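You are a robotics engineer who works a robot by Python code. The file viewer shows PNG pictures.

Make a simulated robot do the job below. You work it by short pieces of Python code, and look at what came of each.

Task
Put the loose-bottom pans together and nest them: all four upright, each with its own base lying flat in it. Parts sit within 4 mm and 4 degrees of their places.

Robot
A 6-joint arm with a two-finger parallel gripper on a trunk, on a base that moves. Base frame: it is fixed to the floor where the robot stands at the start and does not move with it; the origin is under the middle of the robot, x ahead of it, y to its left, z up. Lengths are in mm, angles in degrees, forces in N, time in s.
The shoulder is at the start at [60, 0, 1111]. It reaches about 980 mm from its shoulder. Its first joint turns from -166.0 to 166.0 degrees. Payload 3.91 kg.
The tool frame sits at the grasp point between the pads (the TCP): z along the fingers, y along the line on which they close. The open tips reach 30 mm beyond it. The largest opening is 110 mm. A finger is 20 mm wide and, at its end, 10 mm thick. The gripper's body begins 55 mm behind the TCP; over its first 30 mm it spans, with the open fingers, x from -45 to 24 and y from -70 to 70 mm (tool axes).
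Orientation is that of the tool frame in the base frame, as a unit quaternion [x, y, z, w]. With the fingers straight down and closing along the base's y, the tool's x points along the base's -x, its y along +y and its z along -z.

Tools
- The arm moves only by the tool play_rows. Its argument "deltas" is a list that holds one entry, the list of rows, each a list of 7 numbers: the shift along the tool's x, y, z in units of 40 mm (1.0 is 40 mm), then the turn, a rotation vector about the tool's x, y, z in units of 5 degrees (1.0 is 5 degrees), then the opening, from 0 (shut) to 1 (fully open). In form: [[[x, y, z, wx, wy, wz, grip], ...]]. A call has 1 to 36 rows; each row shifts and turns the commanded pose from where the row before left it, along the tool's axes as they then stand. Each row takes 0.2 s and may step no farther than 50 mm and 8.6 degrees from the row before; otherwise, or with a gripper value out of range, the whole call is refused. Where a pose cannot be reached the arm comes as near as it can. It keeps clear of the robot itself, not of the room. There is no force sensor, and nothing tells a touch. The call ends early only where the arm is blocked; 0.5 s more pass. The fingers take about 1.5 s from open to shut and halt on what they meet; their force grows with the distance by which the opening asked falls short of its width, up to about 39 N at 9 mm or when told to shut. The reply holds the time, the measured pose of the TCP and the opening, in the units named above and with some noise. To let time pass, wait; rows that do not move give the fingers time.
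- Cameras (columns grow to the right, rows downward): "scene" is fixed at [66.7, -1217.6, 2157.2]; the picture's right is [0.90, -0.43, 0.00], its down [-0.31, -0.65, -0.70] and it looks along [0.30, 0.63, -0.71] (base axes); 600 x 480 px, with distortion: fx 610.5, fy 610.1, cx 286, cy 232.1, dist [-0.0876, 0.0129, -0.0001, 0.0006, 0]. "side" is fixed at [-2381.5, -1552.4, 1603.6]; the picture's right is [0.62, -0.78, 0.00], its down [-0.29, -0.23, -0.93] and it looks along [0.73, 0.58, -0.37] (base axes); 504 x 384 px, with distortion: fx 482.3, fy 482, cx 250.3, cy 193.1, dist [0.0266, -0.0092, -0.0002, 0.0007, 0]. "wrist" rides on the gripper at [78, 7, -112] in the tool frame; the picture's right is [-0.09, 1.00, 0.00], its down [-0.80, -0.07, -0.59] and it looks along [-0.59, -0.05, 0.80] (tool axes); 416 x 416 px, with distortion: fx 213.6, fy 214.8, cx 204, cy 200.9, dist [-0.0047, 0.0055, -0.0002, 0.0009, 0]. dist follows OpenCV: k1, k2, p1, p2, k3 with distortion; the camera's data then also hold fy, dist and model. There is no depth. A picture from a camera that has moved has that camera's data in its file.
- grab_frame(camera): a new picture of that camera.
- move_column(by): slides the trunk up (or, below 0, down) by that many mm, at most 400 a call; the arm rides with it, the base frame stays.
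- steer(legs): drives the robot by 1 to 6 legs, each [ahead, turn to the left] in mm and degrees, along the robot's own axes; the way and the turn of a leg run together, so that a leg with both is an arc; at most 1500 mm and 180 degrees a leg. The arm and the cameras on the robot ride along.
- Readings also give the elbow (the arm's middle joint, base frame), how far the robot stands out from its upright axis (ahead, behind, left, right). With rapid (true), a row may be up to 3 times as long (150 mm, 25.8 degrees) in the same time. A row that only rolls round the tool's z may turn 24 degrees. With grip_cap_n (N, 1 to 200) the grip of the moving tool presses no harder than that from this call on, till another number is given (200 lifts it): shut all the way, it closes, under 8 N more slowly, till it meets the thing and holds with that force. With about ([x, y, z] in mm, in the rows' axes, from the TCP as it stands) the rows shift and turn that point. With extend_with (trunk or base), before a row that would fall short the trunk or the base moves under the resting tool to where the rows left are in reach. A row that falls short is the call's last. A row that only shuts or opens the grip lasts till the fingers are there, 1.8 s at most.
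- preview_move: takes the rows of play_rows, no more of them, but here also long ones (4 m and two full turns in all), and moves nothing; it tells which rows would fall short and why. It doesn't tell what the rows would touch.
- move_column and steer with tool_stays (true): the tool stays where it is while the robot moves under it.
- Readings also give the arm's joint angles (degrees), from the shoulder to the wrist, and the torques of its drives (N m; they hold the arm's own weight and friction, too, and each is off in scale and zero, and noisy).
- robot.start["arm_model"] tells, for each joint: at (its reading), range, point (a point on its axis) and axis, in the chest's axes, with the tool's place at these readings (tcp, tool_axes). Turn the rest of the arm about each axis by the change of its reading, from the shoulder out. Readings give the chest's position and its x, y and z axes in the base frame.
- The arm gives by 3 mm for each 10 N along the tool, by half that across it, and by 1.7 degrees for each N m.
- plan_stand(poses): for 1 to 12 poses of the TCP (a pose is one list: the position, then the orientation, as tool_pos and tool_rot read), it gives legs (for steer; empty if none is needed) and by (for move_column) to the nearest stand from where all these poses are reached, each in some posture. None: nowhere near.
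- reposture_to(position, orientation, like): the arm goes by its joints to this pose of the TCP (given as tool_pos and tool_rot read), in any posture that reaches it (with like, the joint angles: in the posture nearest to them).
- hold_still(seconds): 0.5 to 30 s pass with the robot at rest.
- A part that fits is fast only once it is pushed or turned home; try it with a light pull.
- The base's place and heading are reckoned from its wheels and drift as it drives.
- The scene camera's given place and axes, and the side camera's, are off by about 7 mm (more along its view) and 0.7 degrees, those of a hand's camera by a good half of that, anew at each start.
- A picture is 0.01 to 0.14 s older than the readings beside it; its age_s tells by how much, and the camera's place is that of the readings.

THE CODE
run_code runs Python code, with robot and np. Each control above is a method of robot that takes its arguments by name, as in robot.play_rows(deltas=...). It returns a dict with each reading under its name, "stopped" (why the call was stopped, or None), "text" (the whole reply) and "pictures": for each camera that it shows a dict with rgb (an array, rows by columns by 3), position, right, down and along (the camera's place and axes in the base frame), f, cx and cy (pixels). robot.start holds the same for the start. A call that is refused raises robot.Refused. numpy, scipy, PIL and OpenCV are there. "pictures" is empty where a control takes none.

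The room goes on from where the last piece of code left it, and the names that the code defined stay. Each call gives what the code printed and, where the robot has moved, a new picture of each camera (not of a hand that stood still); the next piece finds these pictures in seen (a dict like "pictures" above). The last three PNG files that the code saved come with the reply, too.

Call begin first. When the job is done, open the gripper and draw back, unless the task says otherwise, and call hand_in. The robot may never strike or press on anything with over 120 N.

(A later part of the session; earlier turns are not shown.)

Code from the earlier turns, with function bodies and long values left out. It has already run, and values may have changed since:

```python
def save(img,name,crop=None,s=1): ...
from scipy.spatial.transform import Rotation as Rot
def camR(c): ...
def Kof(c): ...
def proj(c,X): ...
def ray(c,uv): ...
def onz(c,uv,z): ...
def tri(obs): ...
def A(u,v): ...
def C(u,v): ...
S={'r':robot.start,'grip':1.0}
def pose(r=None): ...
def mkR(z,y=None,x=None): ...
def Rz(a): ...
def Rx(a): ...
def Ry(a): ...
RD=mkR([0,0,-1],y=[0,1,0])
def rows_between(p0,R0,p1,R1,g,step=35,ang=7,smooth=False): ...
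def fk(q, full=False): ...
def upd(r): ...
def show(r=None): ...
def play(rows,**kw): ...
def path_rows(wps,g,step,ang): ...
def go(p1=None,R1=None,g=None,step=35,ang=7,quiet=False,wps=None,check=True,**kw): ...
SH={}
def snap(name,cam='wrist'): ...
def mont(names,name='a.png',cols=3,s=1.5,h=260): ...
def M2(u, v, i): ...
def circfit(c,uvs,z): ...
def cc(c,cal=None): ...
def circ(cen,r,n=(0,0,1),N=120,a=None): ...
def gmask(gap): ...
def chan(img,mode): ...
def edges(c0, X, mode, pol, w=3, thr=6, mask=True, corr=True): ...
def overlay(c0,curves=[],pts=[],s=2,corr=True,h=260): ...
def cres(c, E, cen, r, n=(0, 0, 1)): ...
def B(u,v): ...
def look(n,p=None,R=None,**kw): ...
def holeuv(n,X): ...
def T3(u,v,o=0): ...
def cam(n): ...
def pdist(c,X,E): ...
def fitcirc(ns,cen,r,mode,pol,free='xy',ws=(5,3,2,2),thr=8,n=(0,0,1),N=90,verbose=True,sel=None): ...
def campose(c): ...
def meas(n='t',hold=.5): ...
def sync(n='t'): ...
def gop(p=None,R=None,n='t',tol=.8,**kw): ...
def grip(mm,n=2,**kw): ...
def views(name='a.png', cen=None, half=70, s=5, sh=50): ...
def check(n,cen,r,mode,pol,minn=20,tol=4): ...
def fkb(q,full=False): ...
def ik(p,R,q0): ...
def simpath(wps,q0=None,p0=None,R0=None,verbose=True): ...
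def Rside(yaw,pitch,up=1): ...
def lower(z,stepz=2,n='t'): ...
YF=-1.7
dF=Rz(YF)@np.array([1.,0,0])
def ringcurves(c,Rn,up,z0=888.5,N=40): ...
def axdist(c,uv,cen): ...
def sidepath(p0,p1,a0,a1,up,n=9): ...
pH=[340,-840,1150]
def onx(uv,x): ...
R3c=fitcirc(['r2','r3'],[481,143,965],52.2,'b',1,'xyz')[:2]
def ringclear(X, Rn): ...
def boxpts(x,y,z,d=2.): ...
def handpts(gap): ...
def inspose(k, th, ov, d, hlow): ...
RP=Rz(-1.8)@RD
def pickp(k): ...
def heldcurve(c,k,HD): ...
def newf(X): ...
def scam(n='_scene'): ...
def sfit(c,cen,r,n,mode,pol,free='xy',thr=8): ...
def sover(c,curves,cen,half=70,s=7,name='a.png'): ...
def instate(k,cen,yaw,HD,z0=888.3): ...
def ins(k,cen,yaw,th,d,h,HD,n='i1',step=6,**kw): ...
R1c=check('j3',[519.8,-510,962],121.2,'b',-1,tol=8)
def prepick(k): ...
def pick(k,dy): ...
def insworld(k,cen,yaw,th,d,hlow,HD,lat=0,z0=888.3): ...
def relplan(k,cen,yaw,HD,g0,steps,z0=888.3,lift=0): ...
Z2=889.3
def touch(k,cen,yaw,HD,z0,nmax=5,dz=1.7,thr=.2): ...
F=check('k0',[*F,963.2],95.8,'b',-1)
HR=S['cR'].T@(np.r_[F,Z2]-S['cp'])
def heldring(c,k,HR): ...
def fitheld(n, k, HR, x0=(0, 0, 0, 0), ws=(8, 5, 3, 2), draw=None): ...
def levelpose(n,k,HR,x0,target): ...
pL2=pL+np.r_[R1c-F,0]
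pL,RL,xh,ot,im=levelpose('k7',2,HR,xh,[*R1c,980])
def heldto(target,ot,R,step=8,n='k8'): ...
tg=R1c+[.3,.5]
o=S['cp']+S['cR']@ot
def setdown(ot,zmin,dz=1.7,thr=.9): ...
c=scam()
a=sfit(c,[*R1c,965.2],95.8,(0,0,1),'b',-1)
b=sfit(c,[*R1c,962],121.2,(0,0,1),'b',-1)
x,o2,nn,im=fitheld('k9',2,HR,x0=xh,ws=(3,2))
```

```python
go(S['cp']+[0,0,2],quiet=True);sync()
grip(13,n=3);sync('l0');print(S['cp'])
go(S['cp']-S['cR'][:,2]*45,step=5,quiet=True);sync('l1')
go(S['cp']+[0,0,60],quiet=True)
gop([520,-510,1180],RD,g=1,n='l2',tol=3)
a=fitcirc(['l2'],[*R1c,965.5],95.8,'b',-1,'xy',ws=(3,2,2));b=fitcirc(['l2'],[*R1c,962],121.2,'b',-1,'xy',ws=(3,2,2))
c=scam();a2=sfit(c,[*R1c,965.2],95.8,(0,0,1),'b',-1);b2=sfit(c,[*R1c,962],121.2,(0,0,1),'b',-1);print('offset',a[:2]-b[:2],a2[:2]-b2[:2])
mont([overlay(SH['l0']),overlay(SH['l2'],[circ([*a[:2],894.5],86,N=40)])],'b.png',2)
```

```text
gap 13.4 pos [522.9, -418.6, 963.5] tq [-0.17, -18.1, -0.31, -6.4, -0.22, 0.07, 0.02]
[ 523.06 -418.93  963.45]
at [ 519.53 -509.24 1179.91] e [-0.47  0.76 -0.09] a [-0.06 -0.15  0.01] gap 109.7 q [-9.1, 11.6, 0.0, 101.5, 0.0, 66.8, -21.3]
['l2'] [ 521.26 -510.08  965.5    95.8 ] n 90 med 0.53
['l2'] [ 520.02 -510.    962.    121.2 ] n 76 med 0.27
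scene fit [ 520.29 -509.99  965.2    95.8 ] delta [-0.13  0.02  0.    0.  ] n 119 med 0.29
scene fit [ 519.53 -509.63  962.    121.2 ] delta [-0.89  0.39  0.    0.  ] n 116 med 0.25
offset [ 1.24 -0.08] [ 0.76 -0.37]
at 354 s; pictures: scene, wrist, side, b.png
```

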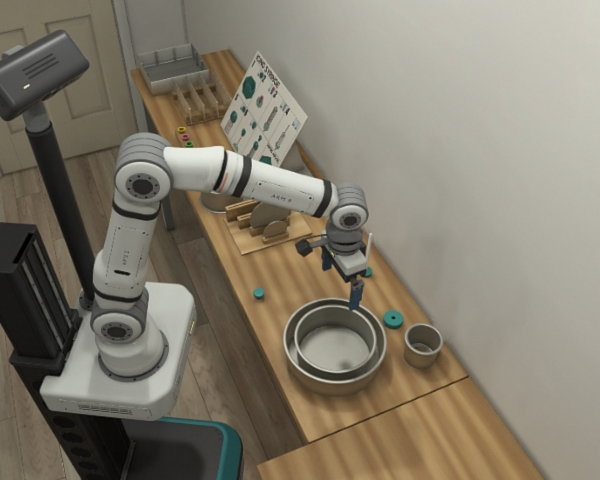

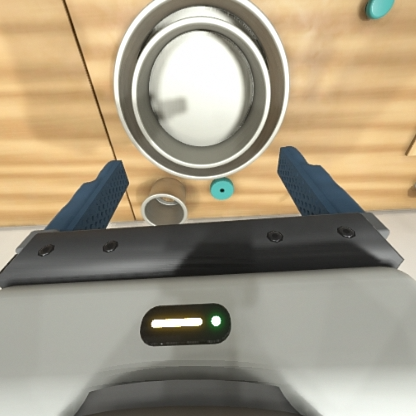

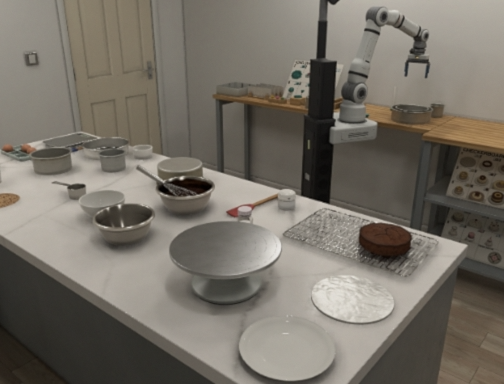

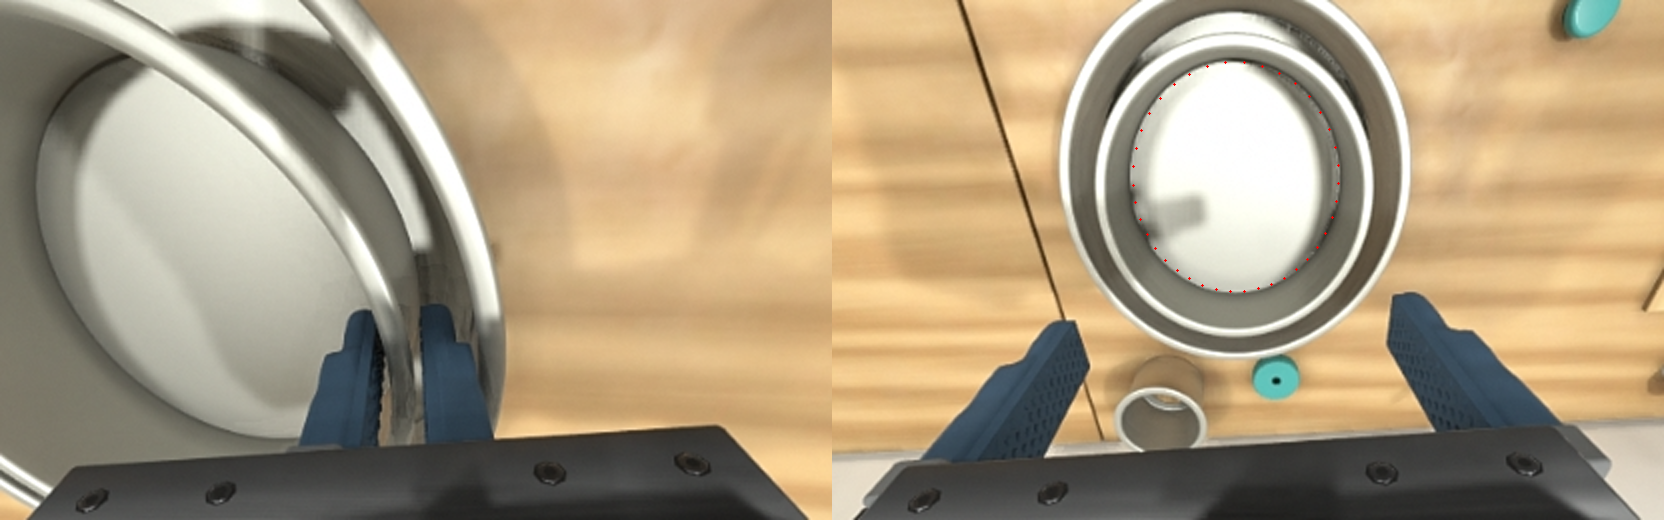

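```python
go([500,-100,1180],RD,g=36/110,quiet=True)
go([480,100,1110],RD,quiet=True);sync('x0')
R3c=check('x0',[*R3c,964],52.3,'b',1)
go([R3c[0],R3c[1]-57.9,1015],RD,step=20,quiet=True);sync('x0')
R3c=check('x0',[*R3c,964],52.3,'b',1)
go([R3c[0],R3c[1]-57.9,960],RD,step=12,quiet=True);sync('x1');print(S['cp'])
R3c=check('x1',[*R3c,964],52.3,'b',1,minn=12)
grip(0);sync('x2');H3=S['cR'].T@(np.r_[R3c,888.3]-S['cp']);print(H3)
go(S['cp']+[0,0,15],step=5);sync('x3')
mont(['x0','x1','x2','x3'],'b.png',2,2);views()
```

```text
check [480.06 142.74 964.    52.3 ] good 77 of 77
check [479.99 143.19 964.    52.3 ] good 71 of 71
[480.06  85.58 961.29]
check [480.78 143.22 964.    52.3 ] good 55 of 55
gap 12.8 pos [480.7, 84.6, 961.2] tq [-0.65, -23.75, -0.47, -8.14, 0.04, -0.21, 0.02]
[-0.22 58.01 73.77]
t 365.4 pos [479.4  85.5 977.2] err [-0.98  0.43  0.25] rerr [ 0.23 -0.02 -0.06] gap 12.8 q [-76.9, 38.7, 0.0, 92.8, 0.2, 48.2, 46.5] stop None
at 366 s; pictures: scene, wrist, side, b.png, a.png
```

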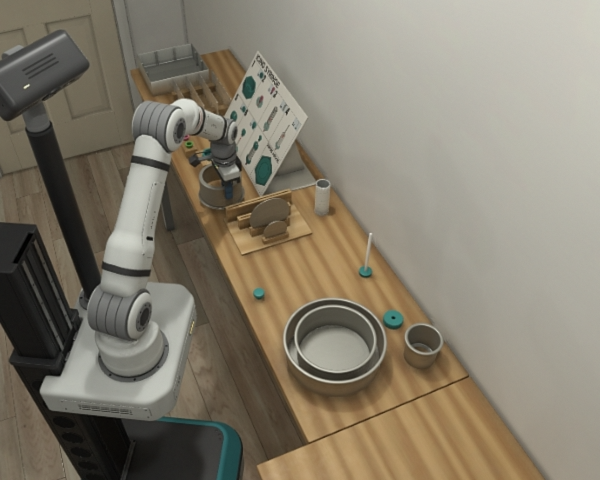

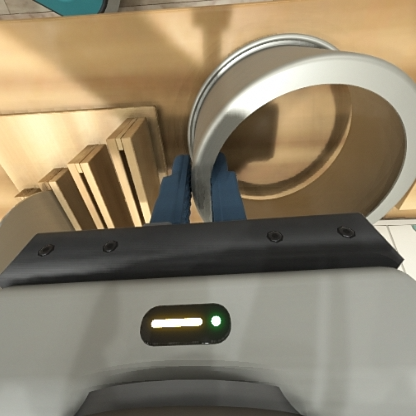

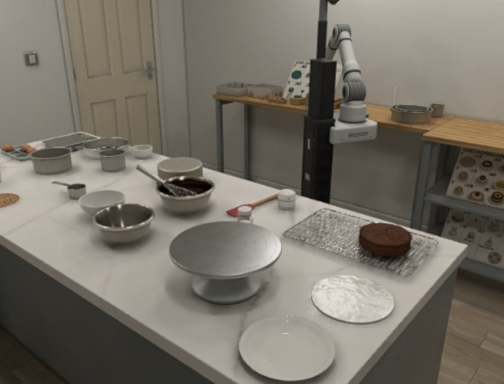

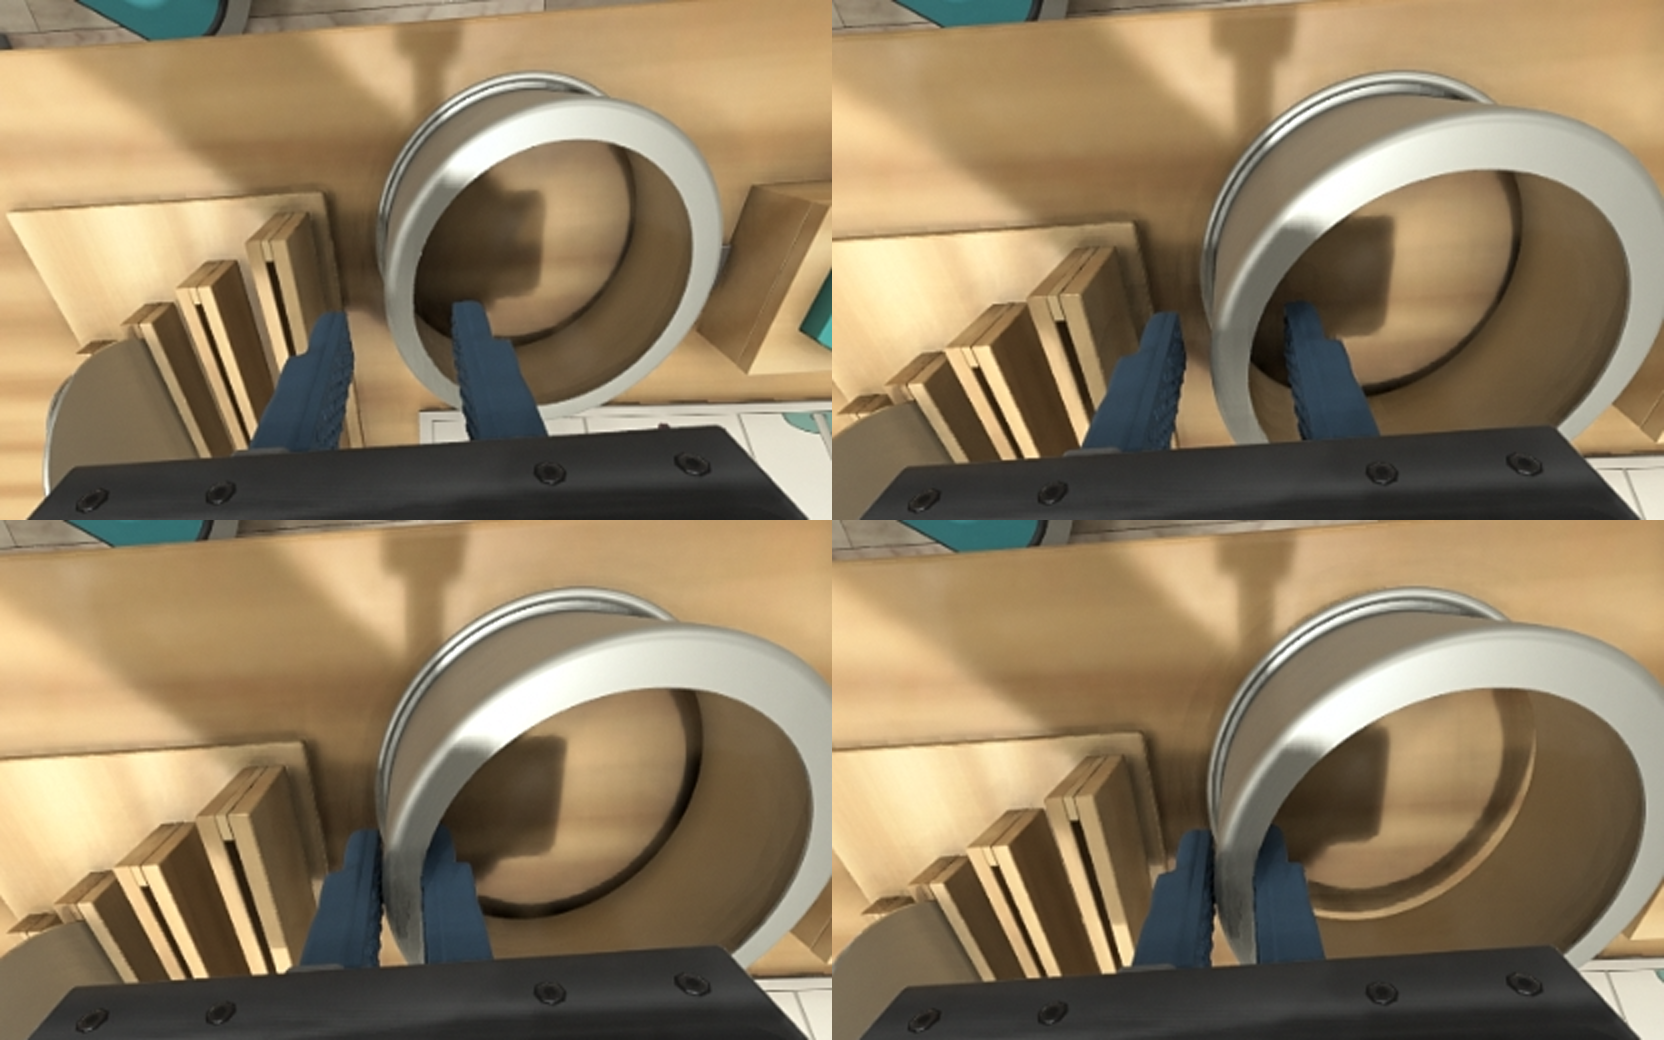

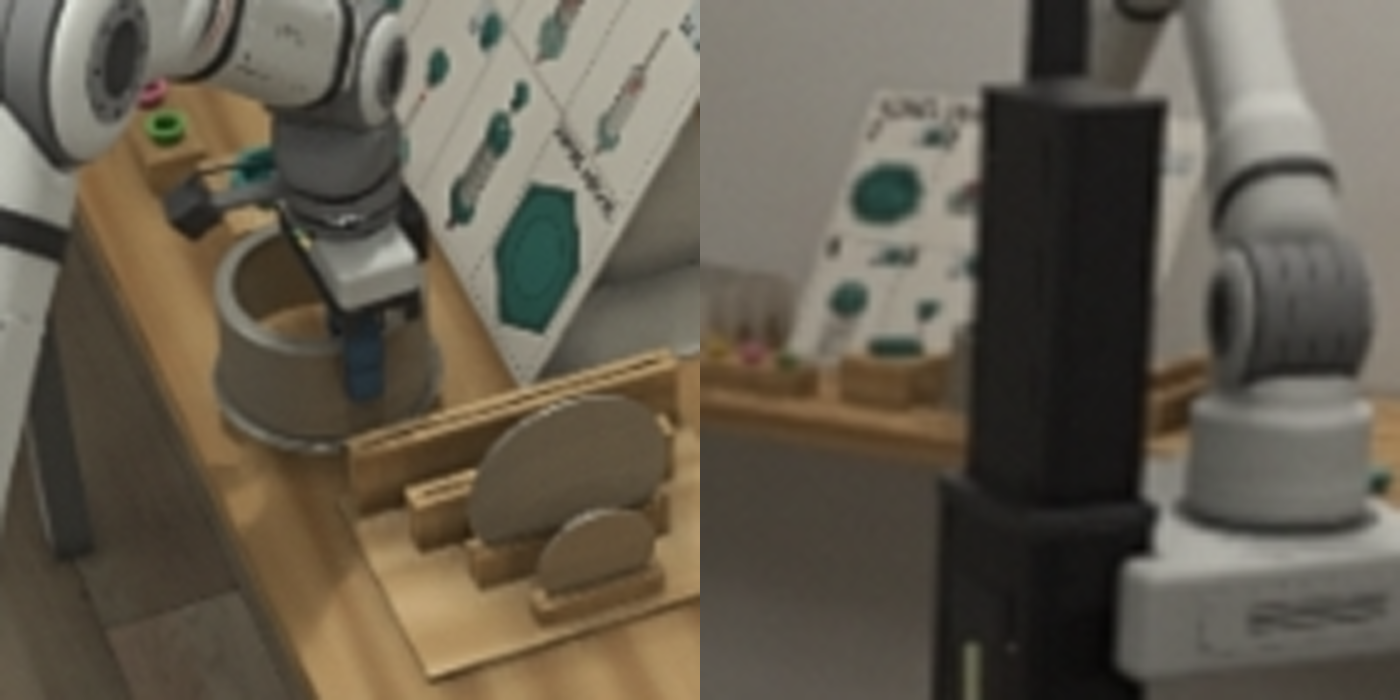

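```python
go([470,85,1140],RD,step=20,quiet=True)
go([490,-300,1140],RD,step=30,quiet=True)
go([440,-700,1130],RD,step=30,quiet=True)
go([281,-908,1080],RD,step=30,quiet=True);sync()
heldto([281,-850,920],H3,RD,step=15)
heldto([281,-850,896],H3,RD,step=6)
setdown(H3,887)
go(S['cp']+[0,0,1],quiet=True)
grip(36);go(S['cp']+[0,0,60],step=15,quiet=True)
gop([290,-850,1100],RD,n='x0',tol=3)
F=check('x0',[281,-850,965.3],52.3,'b',1)
mont([overlay(SH['x0'],[circ([*F,965.3],52.3,N=30),np.array([[243.5+.03*(y+688),y,888] for y in range(-1000,-688,10)])],s=3)],'b.png',1)
```

```text
bottom [ 283.21 -849.35  919.91] tq [-0.13, -25.42, -0.2, -8.74, -0.08, 0.06, 0.02]
bottom [ 280.05 -850.63  896.47] tq [-0.26, -25.68, -0.31, -8.44, -0.08, 0.12, 0.04]
bottom [ 280.02 -851.08  894.23] tq [-0.28, -25.82, -0.24, -8.35, -0.06, 0.05, 0.02]
bottom [ 280.17 -849.96  892.67] tq [-0.25, -25.68, -0.23, -8.44, -0.09, 0.06, 0.01]
bottom [ 280.48 -850.38  889.5 ] tq [-0.2, -25.85, -0.3, -8.16, -0.08, 0.08, 0.03]
bottom [ 279.73 -849.98  888.78] tq [-0.09, -25.68, -0.45, -8.36, -0.07, 0.06, 0.01]
bottom [ 279.76 -850.12  888.34] tq [-0.14, -23.38, -0.3, -7.44, -0.09, -0.07, 0.02]
gap 35.8 pos [280.7, -907.6, 961.8] tq [-0.32, -24.76, -0.32, -7.83, -0.09, 0.02, -0.01]
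at [ 289.52 -849.81 1099.69] e [-0.48  0.19 -0.31] a [-0.05 -0.08 -0.05] gap 35.8 q [37.3, 26.5, 0.0, 92.7, 0.0, 60.8, -67.6]
check [ 279.15 -849.6   965.3    52.3 ] good 81 of 81
at 391 s; pictures: scene, wrist, side, b.png
```

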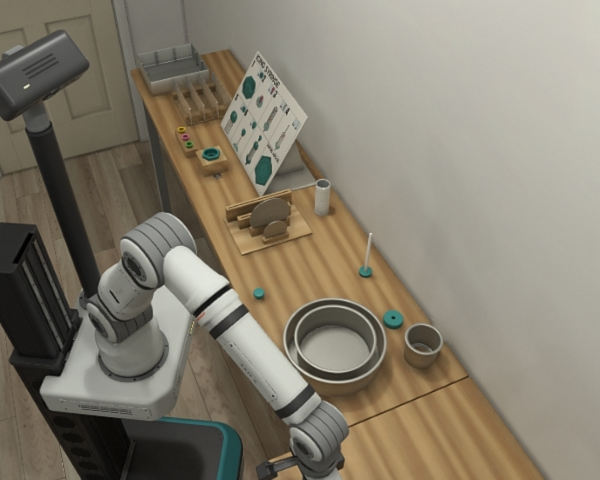

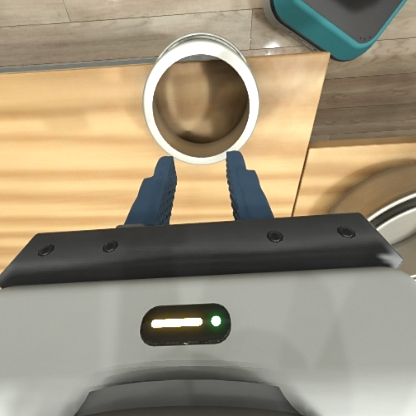

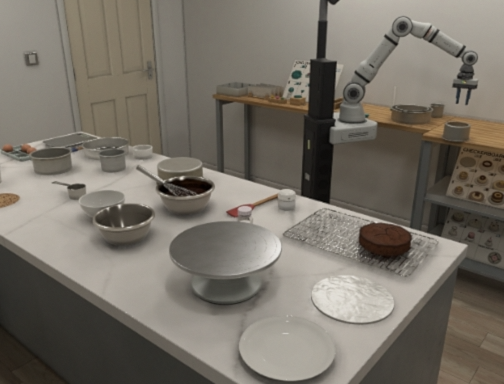

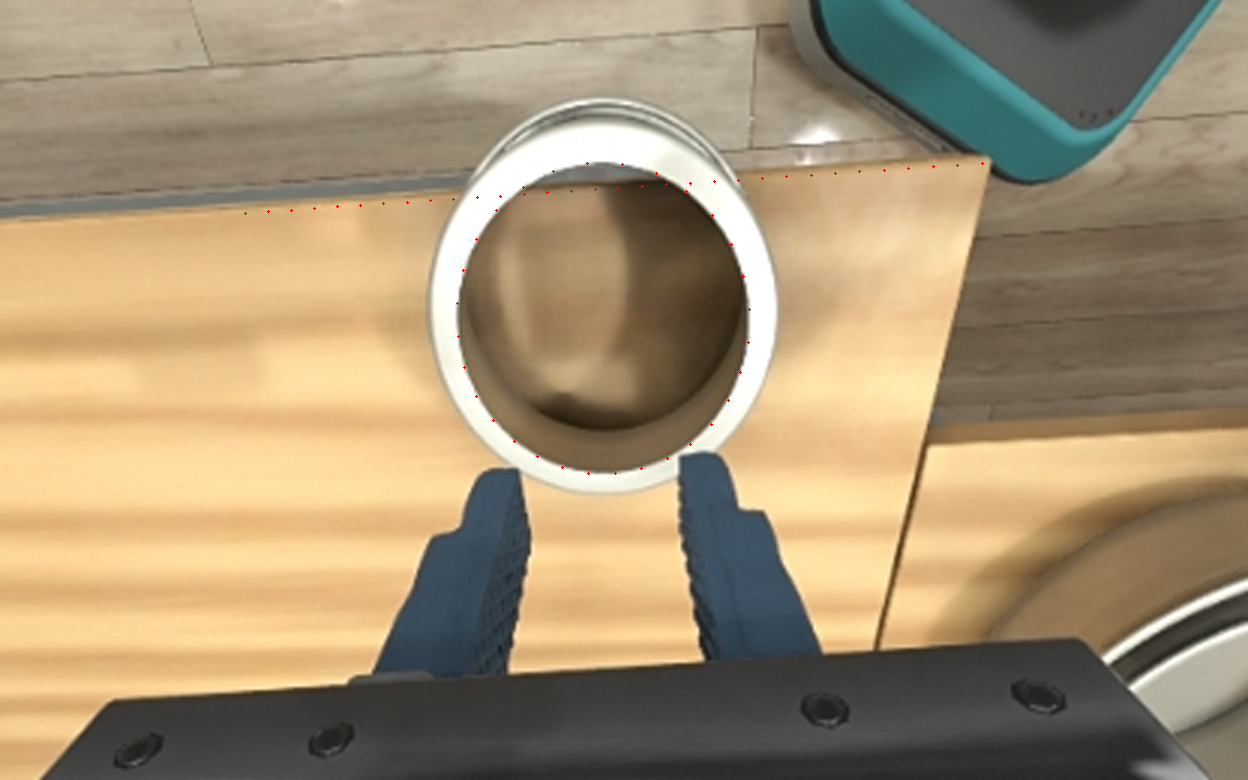

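```python
go([200,-850,1150],Rside(YF,90,1),g=1,ang=8,quiet=True)
go([120,-845,1050],Rside(YF,0,1),quiet=True)
pS=np.r_[F,927.5]
go(pS-dF*145,Rside(YF,0,1),quiet=True);sync('y0')
mont([overlay(SH['y0'],ringcurves(F,63.5,False,z0=Z2),s=3)],'b.png',1)
```

```text
at 399 s; pictures: scene, wrist, side, b.png
```

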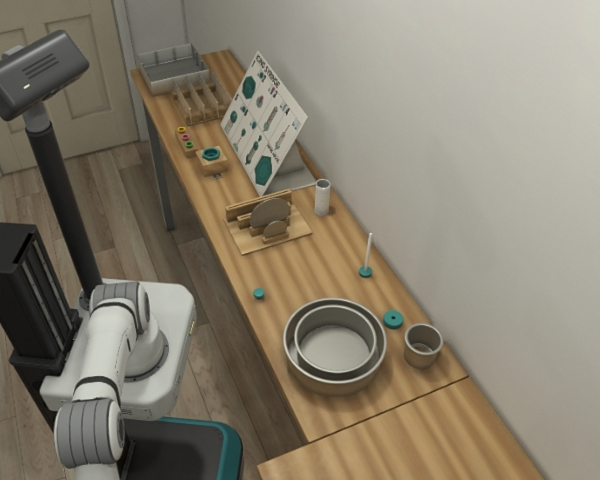

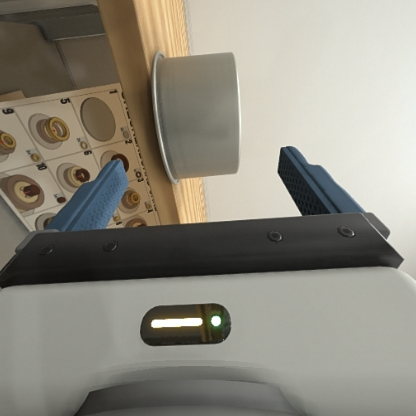

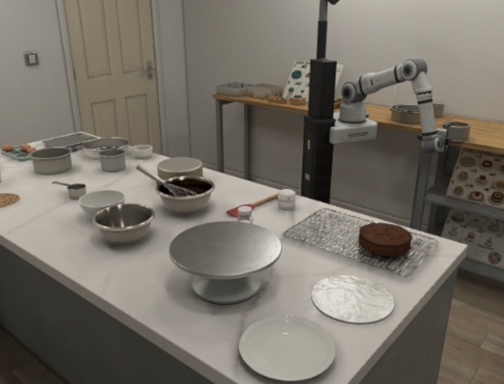

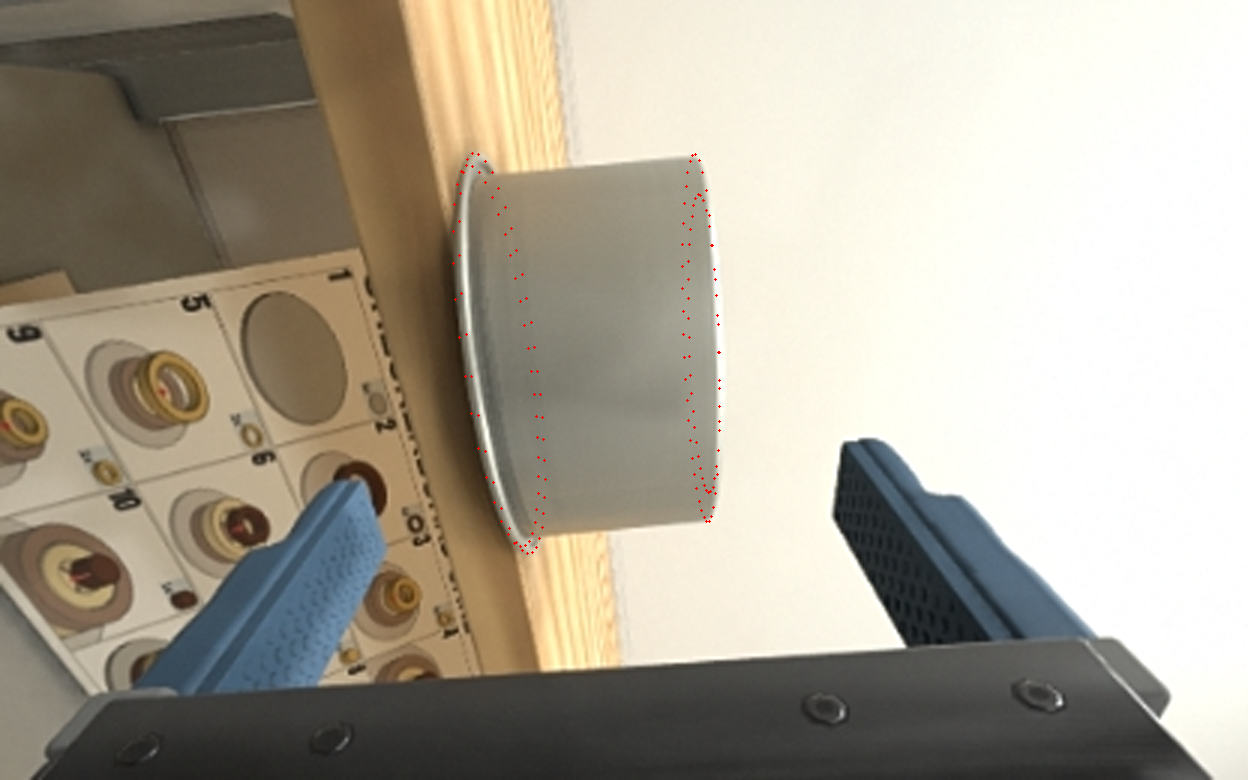

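```python
go(pS-dF*80,Rside(YF,0,1),step=12,quiet=True);sync('y1');print(S['cp'],pS-dF*80)
if abs(S['cp'][2]-927.5)>1.2: go(pS-dF*80,Rside(YF,0,1),quiet=True);sync('y1');print(S['cp'])
grip(0);sync('y2');HS=S['cR'].T@(pS-S['cp']);print(S['cp'],HS)
go(S['cp']+[0,0,15],step=5);sync('y3')
mont([overlay(SH['y1'],ringcurves(F,63.5,False,z0=Z2)),overlay(SH['y3'])],'b.png',2,2)
```

```text
[ 201.45 -848.52  926.02] [ 199.18 -847.23  927.5 ]
[ 199.53 -848.12  928.28]
gap 76.1 pos [200.5, -847.1, 928.5] tq [-0.14, -24.6, -0.2, -4.14, 0.26, 0.84, -0.09]
[ 199.36 -847.84  928.58] [ 0.84 -1.4  79.8 ]
t 405.0 pos [ 198.8 -847.4  943.9] err [-0.56  0.44  0.32] rerr [-0.26  0.34  0.04] gap 76.1 q [69.2, 58.8, 0.0, 103.6, 82.5, 92.2, -72.9] stop None
at 406 s; pictures: scene, wrist, side, b.png
```

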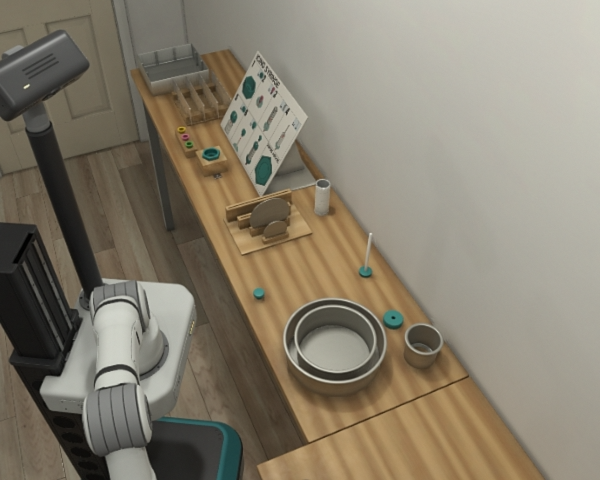

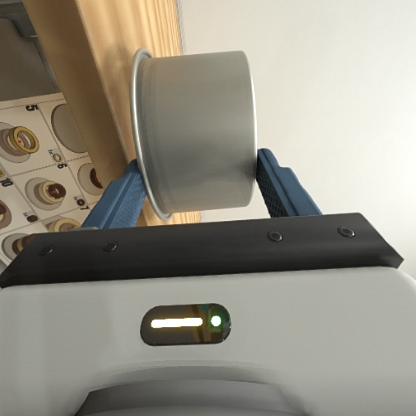

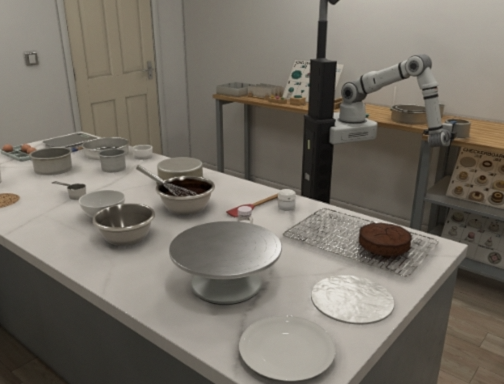

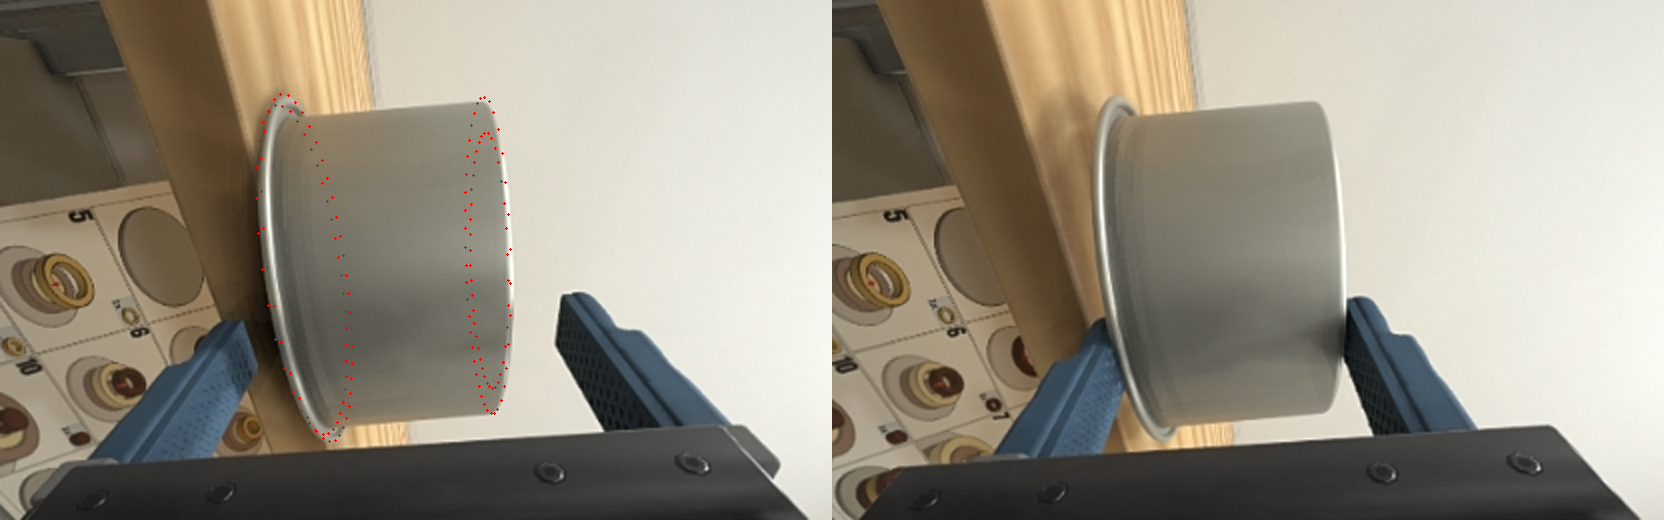

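```python
go([225,-848,1030],Rside(YF,0,1),step=15,quiet=True)
go(wps=sidepath([225,-848,1030],pH,(YF,0),(45,90),1,n=10),ang=6);sync('y4')
go(wps=[(pH,Rside(-45,90,1)),(pH,Rside(45,90,-1))],ang=8);sync('y5')
go(wps=sidepath(pH,[225,-848,1030],(45,90),(YF,0),-1,n=10),ang=6);sync()
go([199.5,-848,975],Rside(YF,0,-1),step=15,quiet=True);sync()
go([199.5,-848,940],Rside(YF,0,-1),step=10,quiet=True);sync('y6');print(S['cp'],S['r']['finger_gap'])
cF=S['cp']+S['cR']@(HS*[1,0,1])
mont([overlay(SH['y5']),overlay(SH['y6'],ringcurves(cF[:2],63.5,True,z0=cF[2]-38.1))],'b.png',2)
```

```text
t 411.7 pos [ 339.6 -842.2 1150.3] err [-0.4 -2.2  0.3] rerr [ 0.38 -0.28  0.33] gap 76.1 q [32.4, 26.0, 0.0, 85.2, 0.5, 69.0, -18.2] stop None
t 417.5 pos [ 339.7 -838.1 1150.5] err [-0.3  1.9  0.5] rerr [-0.17  0.19 -0.18] gap 76.1 q [32.1, 25.5, 0.0, 85.8, -0.3, 68.7, 162.9] stop None
t 422.5 pos [ 226.2 -849.3 1030.3] err [ 1.2 -1.3  0.3] rerr [-0.11  0.   -0.02] gap 76.1 q [66.3, 47.7, 0.0, 108.0, 85.5, 92.1, 114.1] stop None
[ 199.06 -847.7   939.77] 76.1
at 426 s; pictures: scene, wrist, side, b.png
```

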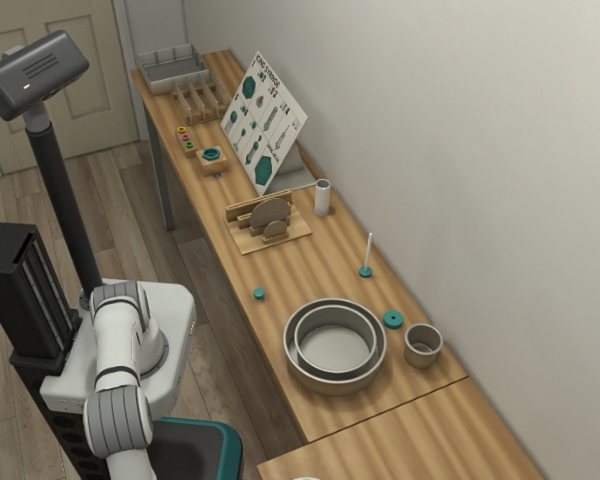

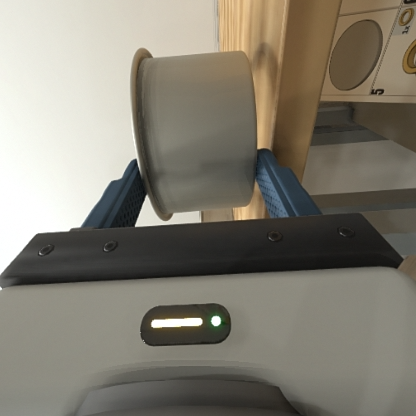

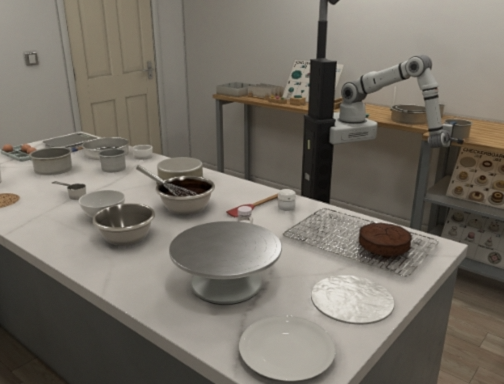

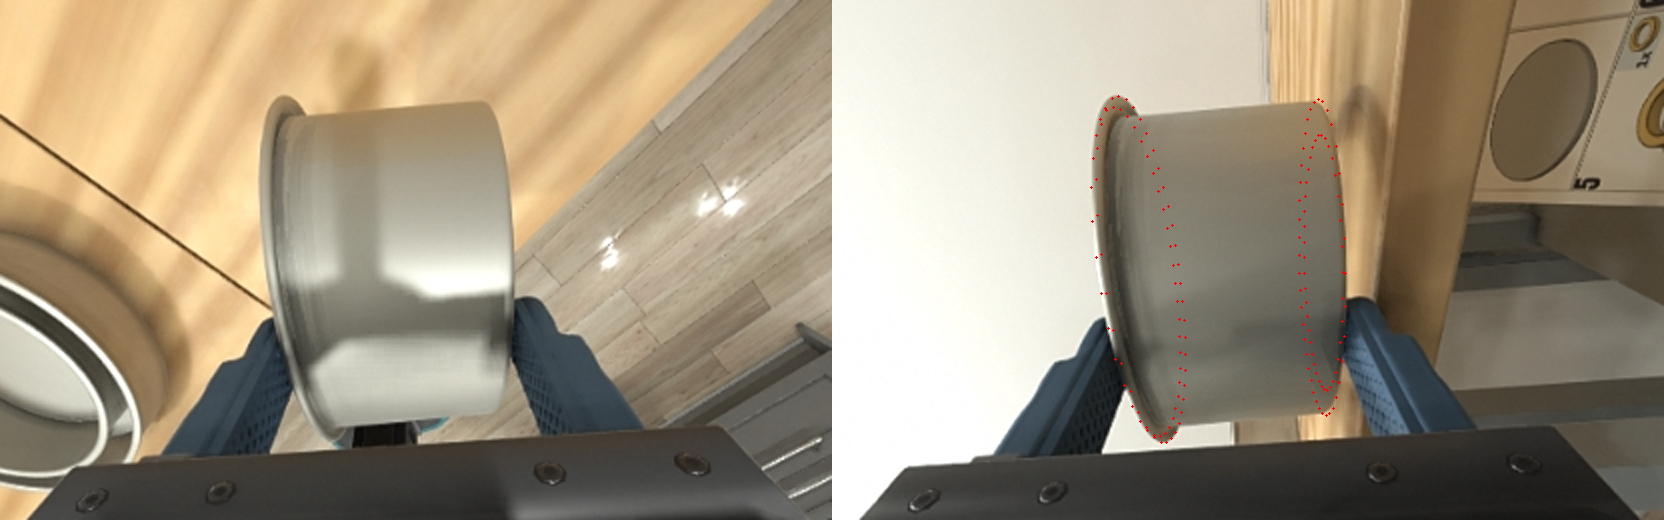

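```python
go(S['cp']-[0,0,7],step=4,quiet=True);sync();print(S['cp'],S['r']['joint torques'])
setdown(np.zeros(3),926,thr=.6)
grip(110);sync('y7')
go(S['cp']-dF*60,step=15,quiet=True)
go([140,-848,1040],quiet=True)
go(wps=sidepath([140,-848,1040],[275,-850,1110],(YF,0),(90,90),-1,n=10),ang=8);sync('y8')
F=check('y8',[279,-851,963.2],70.4,'b',-1)
mont([overlay(SH['y7']),overlay(SH['y8'],[circ([*F,963.2],70.4,N=30)])],'c.png',2)
go([450,-550,1160],Rz(-90)@RD,ang=8,quiet=True)
go([540,-200,1160],RP,ang=8,quiet=True)
prepick(3)
```

```text
[ 200.28 -847.93  933.11] [-0.05, -25.55, -0.49, -4.09, 0.39, 1.53, 0.01]
bottom [ 200.66 -847.13  931.59] tq [-0.19, -25.98, -0.29, -4.16, 0.33, 1.47, -0.02]
bottom [ 199.47 -848.09  930.1 ] tq [-0.34, -25.94, -0.21, -4.22, 0.36, 1.48, 0.0]
bottom [ 199.45 -847.59  927.97] tq [-0.08, -25.87, -0.33, -4.16, 0.35, 1.5, 0.0]
bottom [ 200.38 -848.57  928.32] tq [-0.46, -24.59, -0.25, -4.07, 0.23, 1.04, -0.11]
gap 109.9 pos [200.5, -847.0, 928.1] tq [-0.16, -24.98, -0.43, -3.97, 0.24, 1.1, -0.01]
t 440.4 pos [ 274.6 -848.9 1108.2] err [-0.4  1.1 -1.8] rerr [ 0.11  0.11 -0.11] gap 109.9 q [38.6, 25.2, 0.0, 93.2, 0.0, 61.7, 111.1] stop None
check [ 280.32 -851.34  963.2    70.4 ] good 87 of 90
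[ 1.06  0.98 39.11]
at 450 s; pictures: scene, wrist, side, c.png, b.png
```

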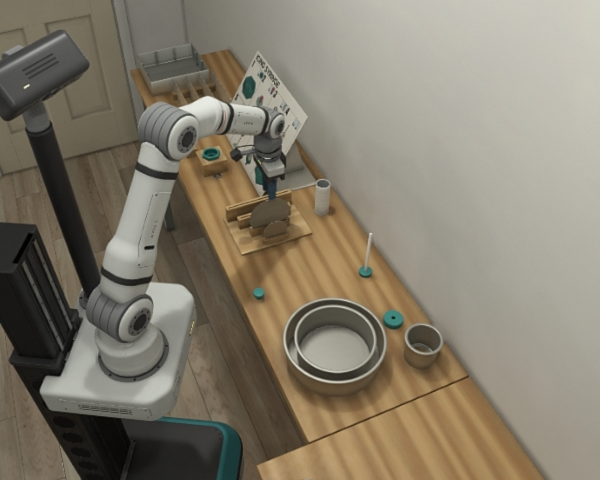

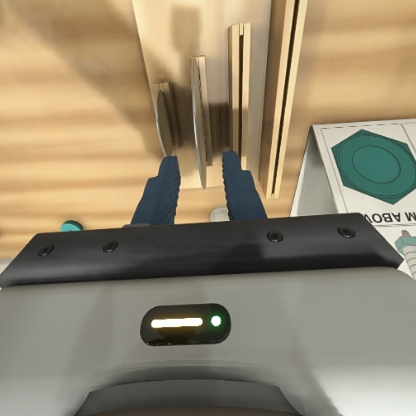

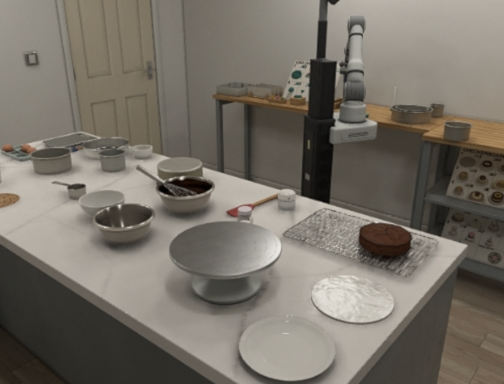

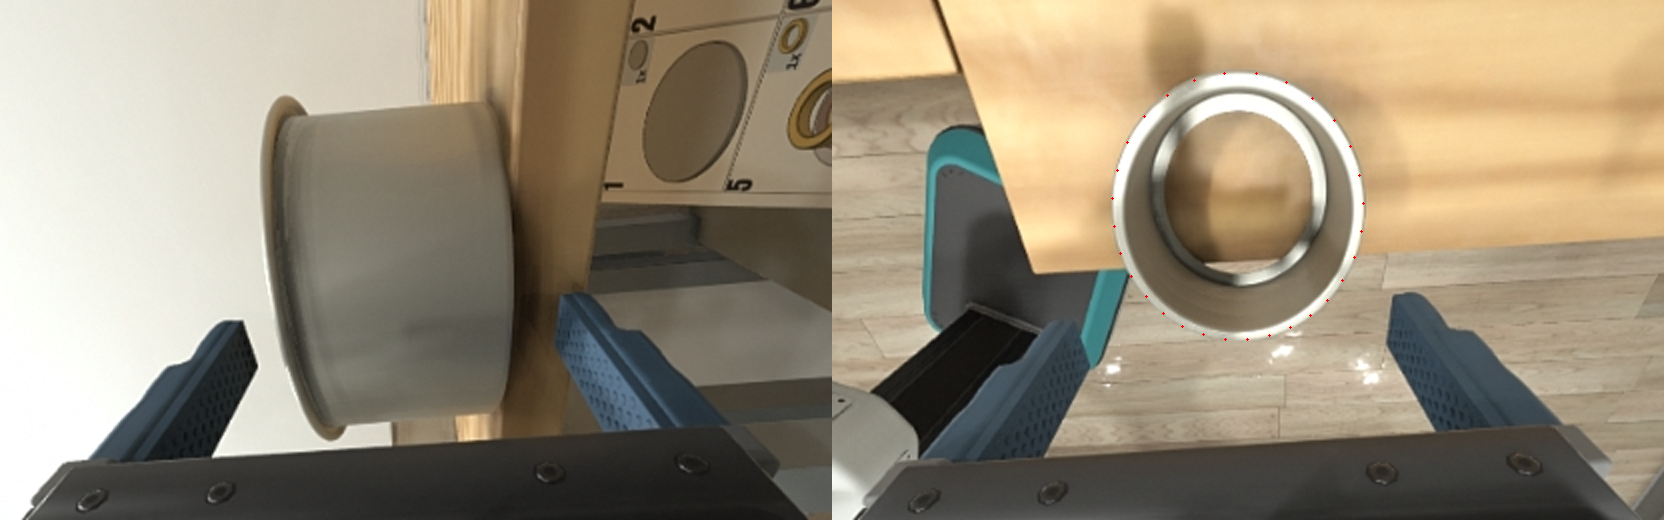

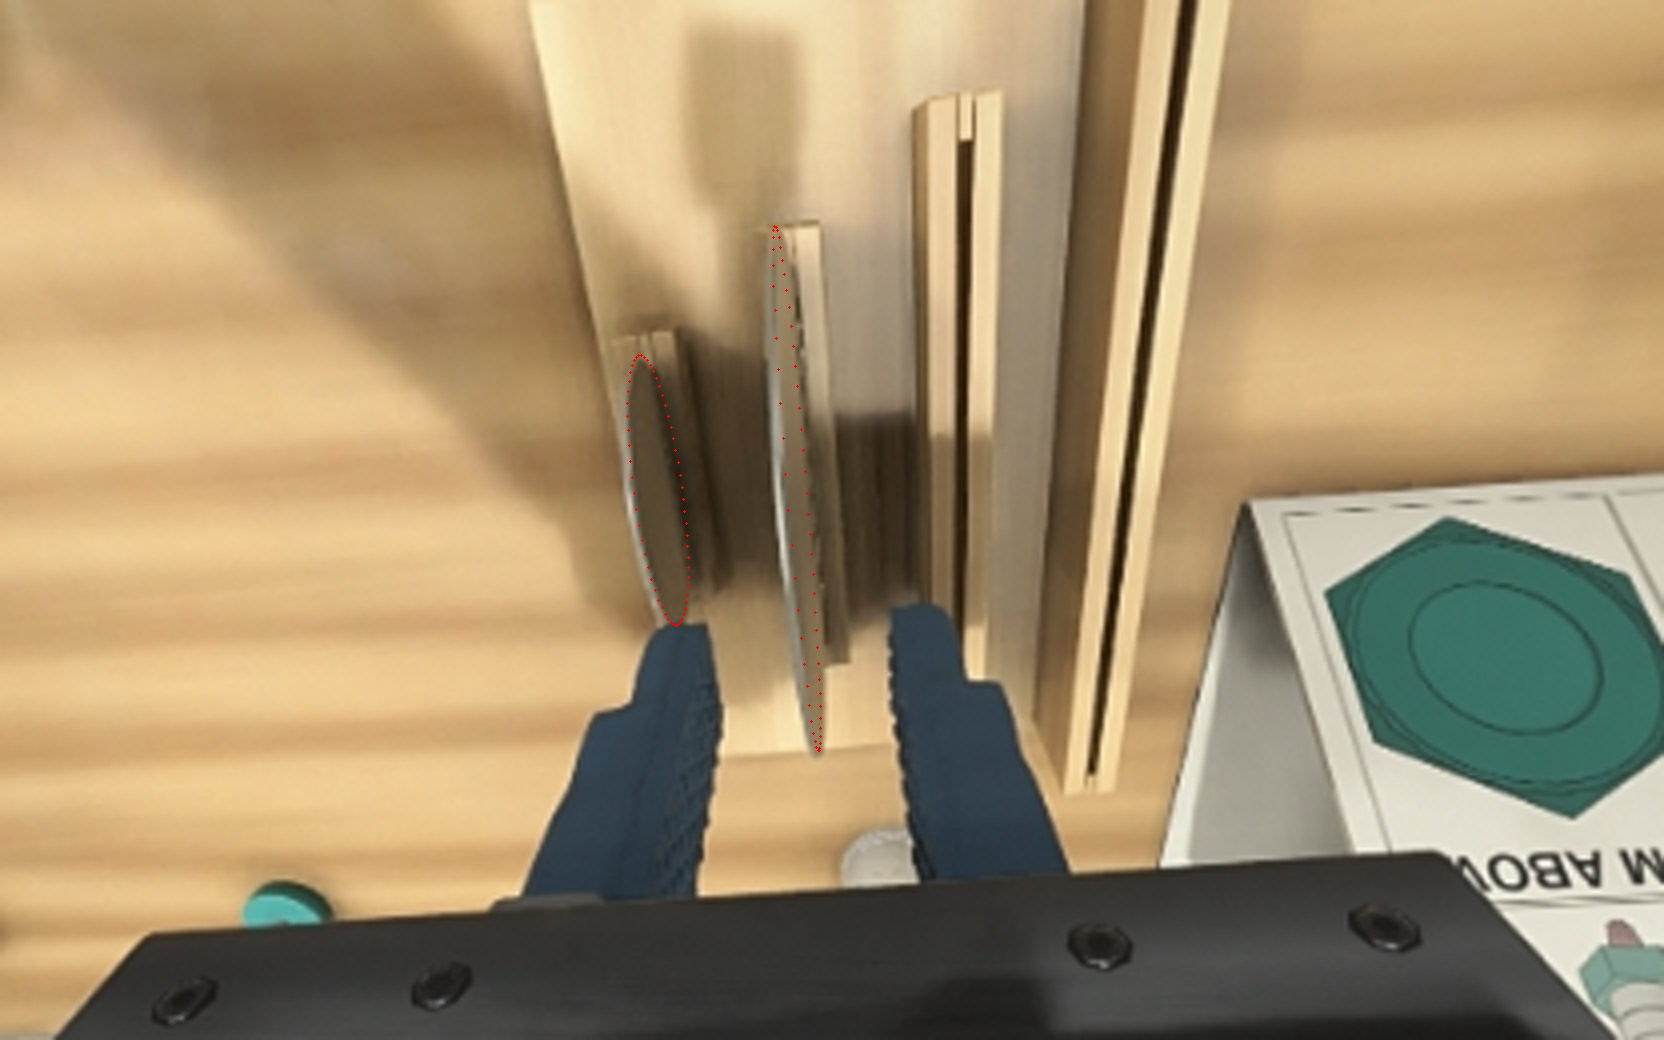

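```python
HD=pick(3,-.7)
go([550,-120,1160],RP,step=25,quiet=True)
go([480,-520,1180],RD,step=30,quiet=True)
go([295,-850,1160],Rside(YF,90,1),step=25,ang=7,quiet=True);sync('i0')
F1=check('i0',[*F,963.2],70.4,'b',-1);F=(F+F1)/2
pA,RA=insworld(3,F,YF,41,0,90,HD,z0=Z2)
go(pA+[0,0,40],RA,step=20,ang=6,quiet=True);sync()
ins(3,F,YF,41,0,88,HD,n='i1',step=12,z0=Z2)
mont([overlay(SH['i1'],[heldcurve(SH['i1'],3,HD*[1,0,1])]+ringcurves(F,63.5,True,z0=Z2),s=4)],'b.png',1)
```

```text
[-1.47  0.14  0.77]
[-0.55 -0.02  0.59]
gap 1.0 pos [553.9, -55.0, 1030.2] tq [0.16, -21.43, -0.16, -7.07, -0.61, 0.33, -0.04]
disc in tool [-0.33 -0.81 72.78]
[1.63, -21.39, -0.38, -7.97, -0.93, 0.55, -0.14]
[-0.34, -21.06, -0.24, -8.85, -0.07, -0.01, 0.03] 0.8
check [ 281.47 -849.87  963.2    70.4 ] good 70 of 74
d -0.2 lat 0.9 hlow 86.2 th 41.2 tq [-0.15, -20.96] [-7.61, 0.6, 0.63, 0.04] gap 0.8
at 471 s; pictures: scene, wrist, side, b.png
```

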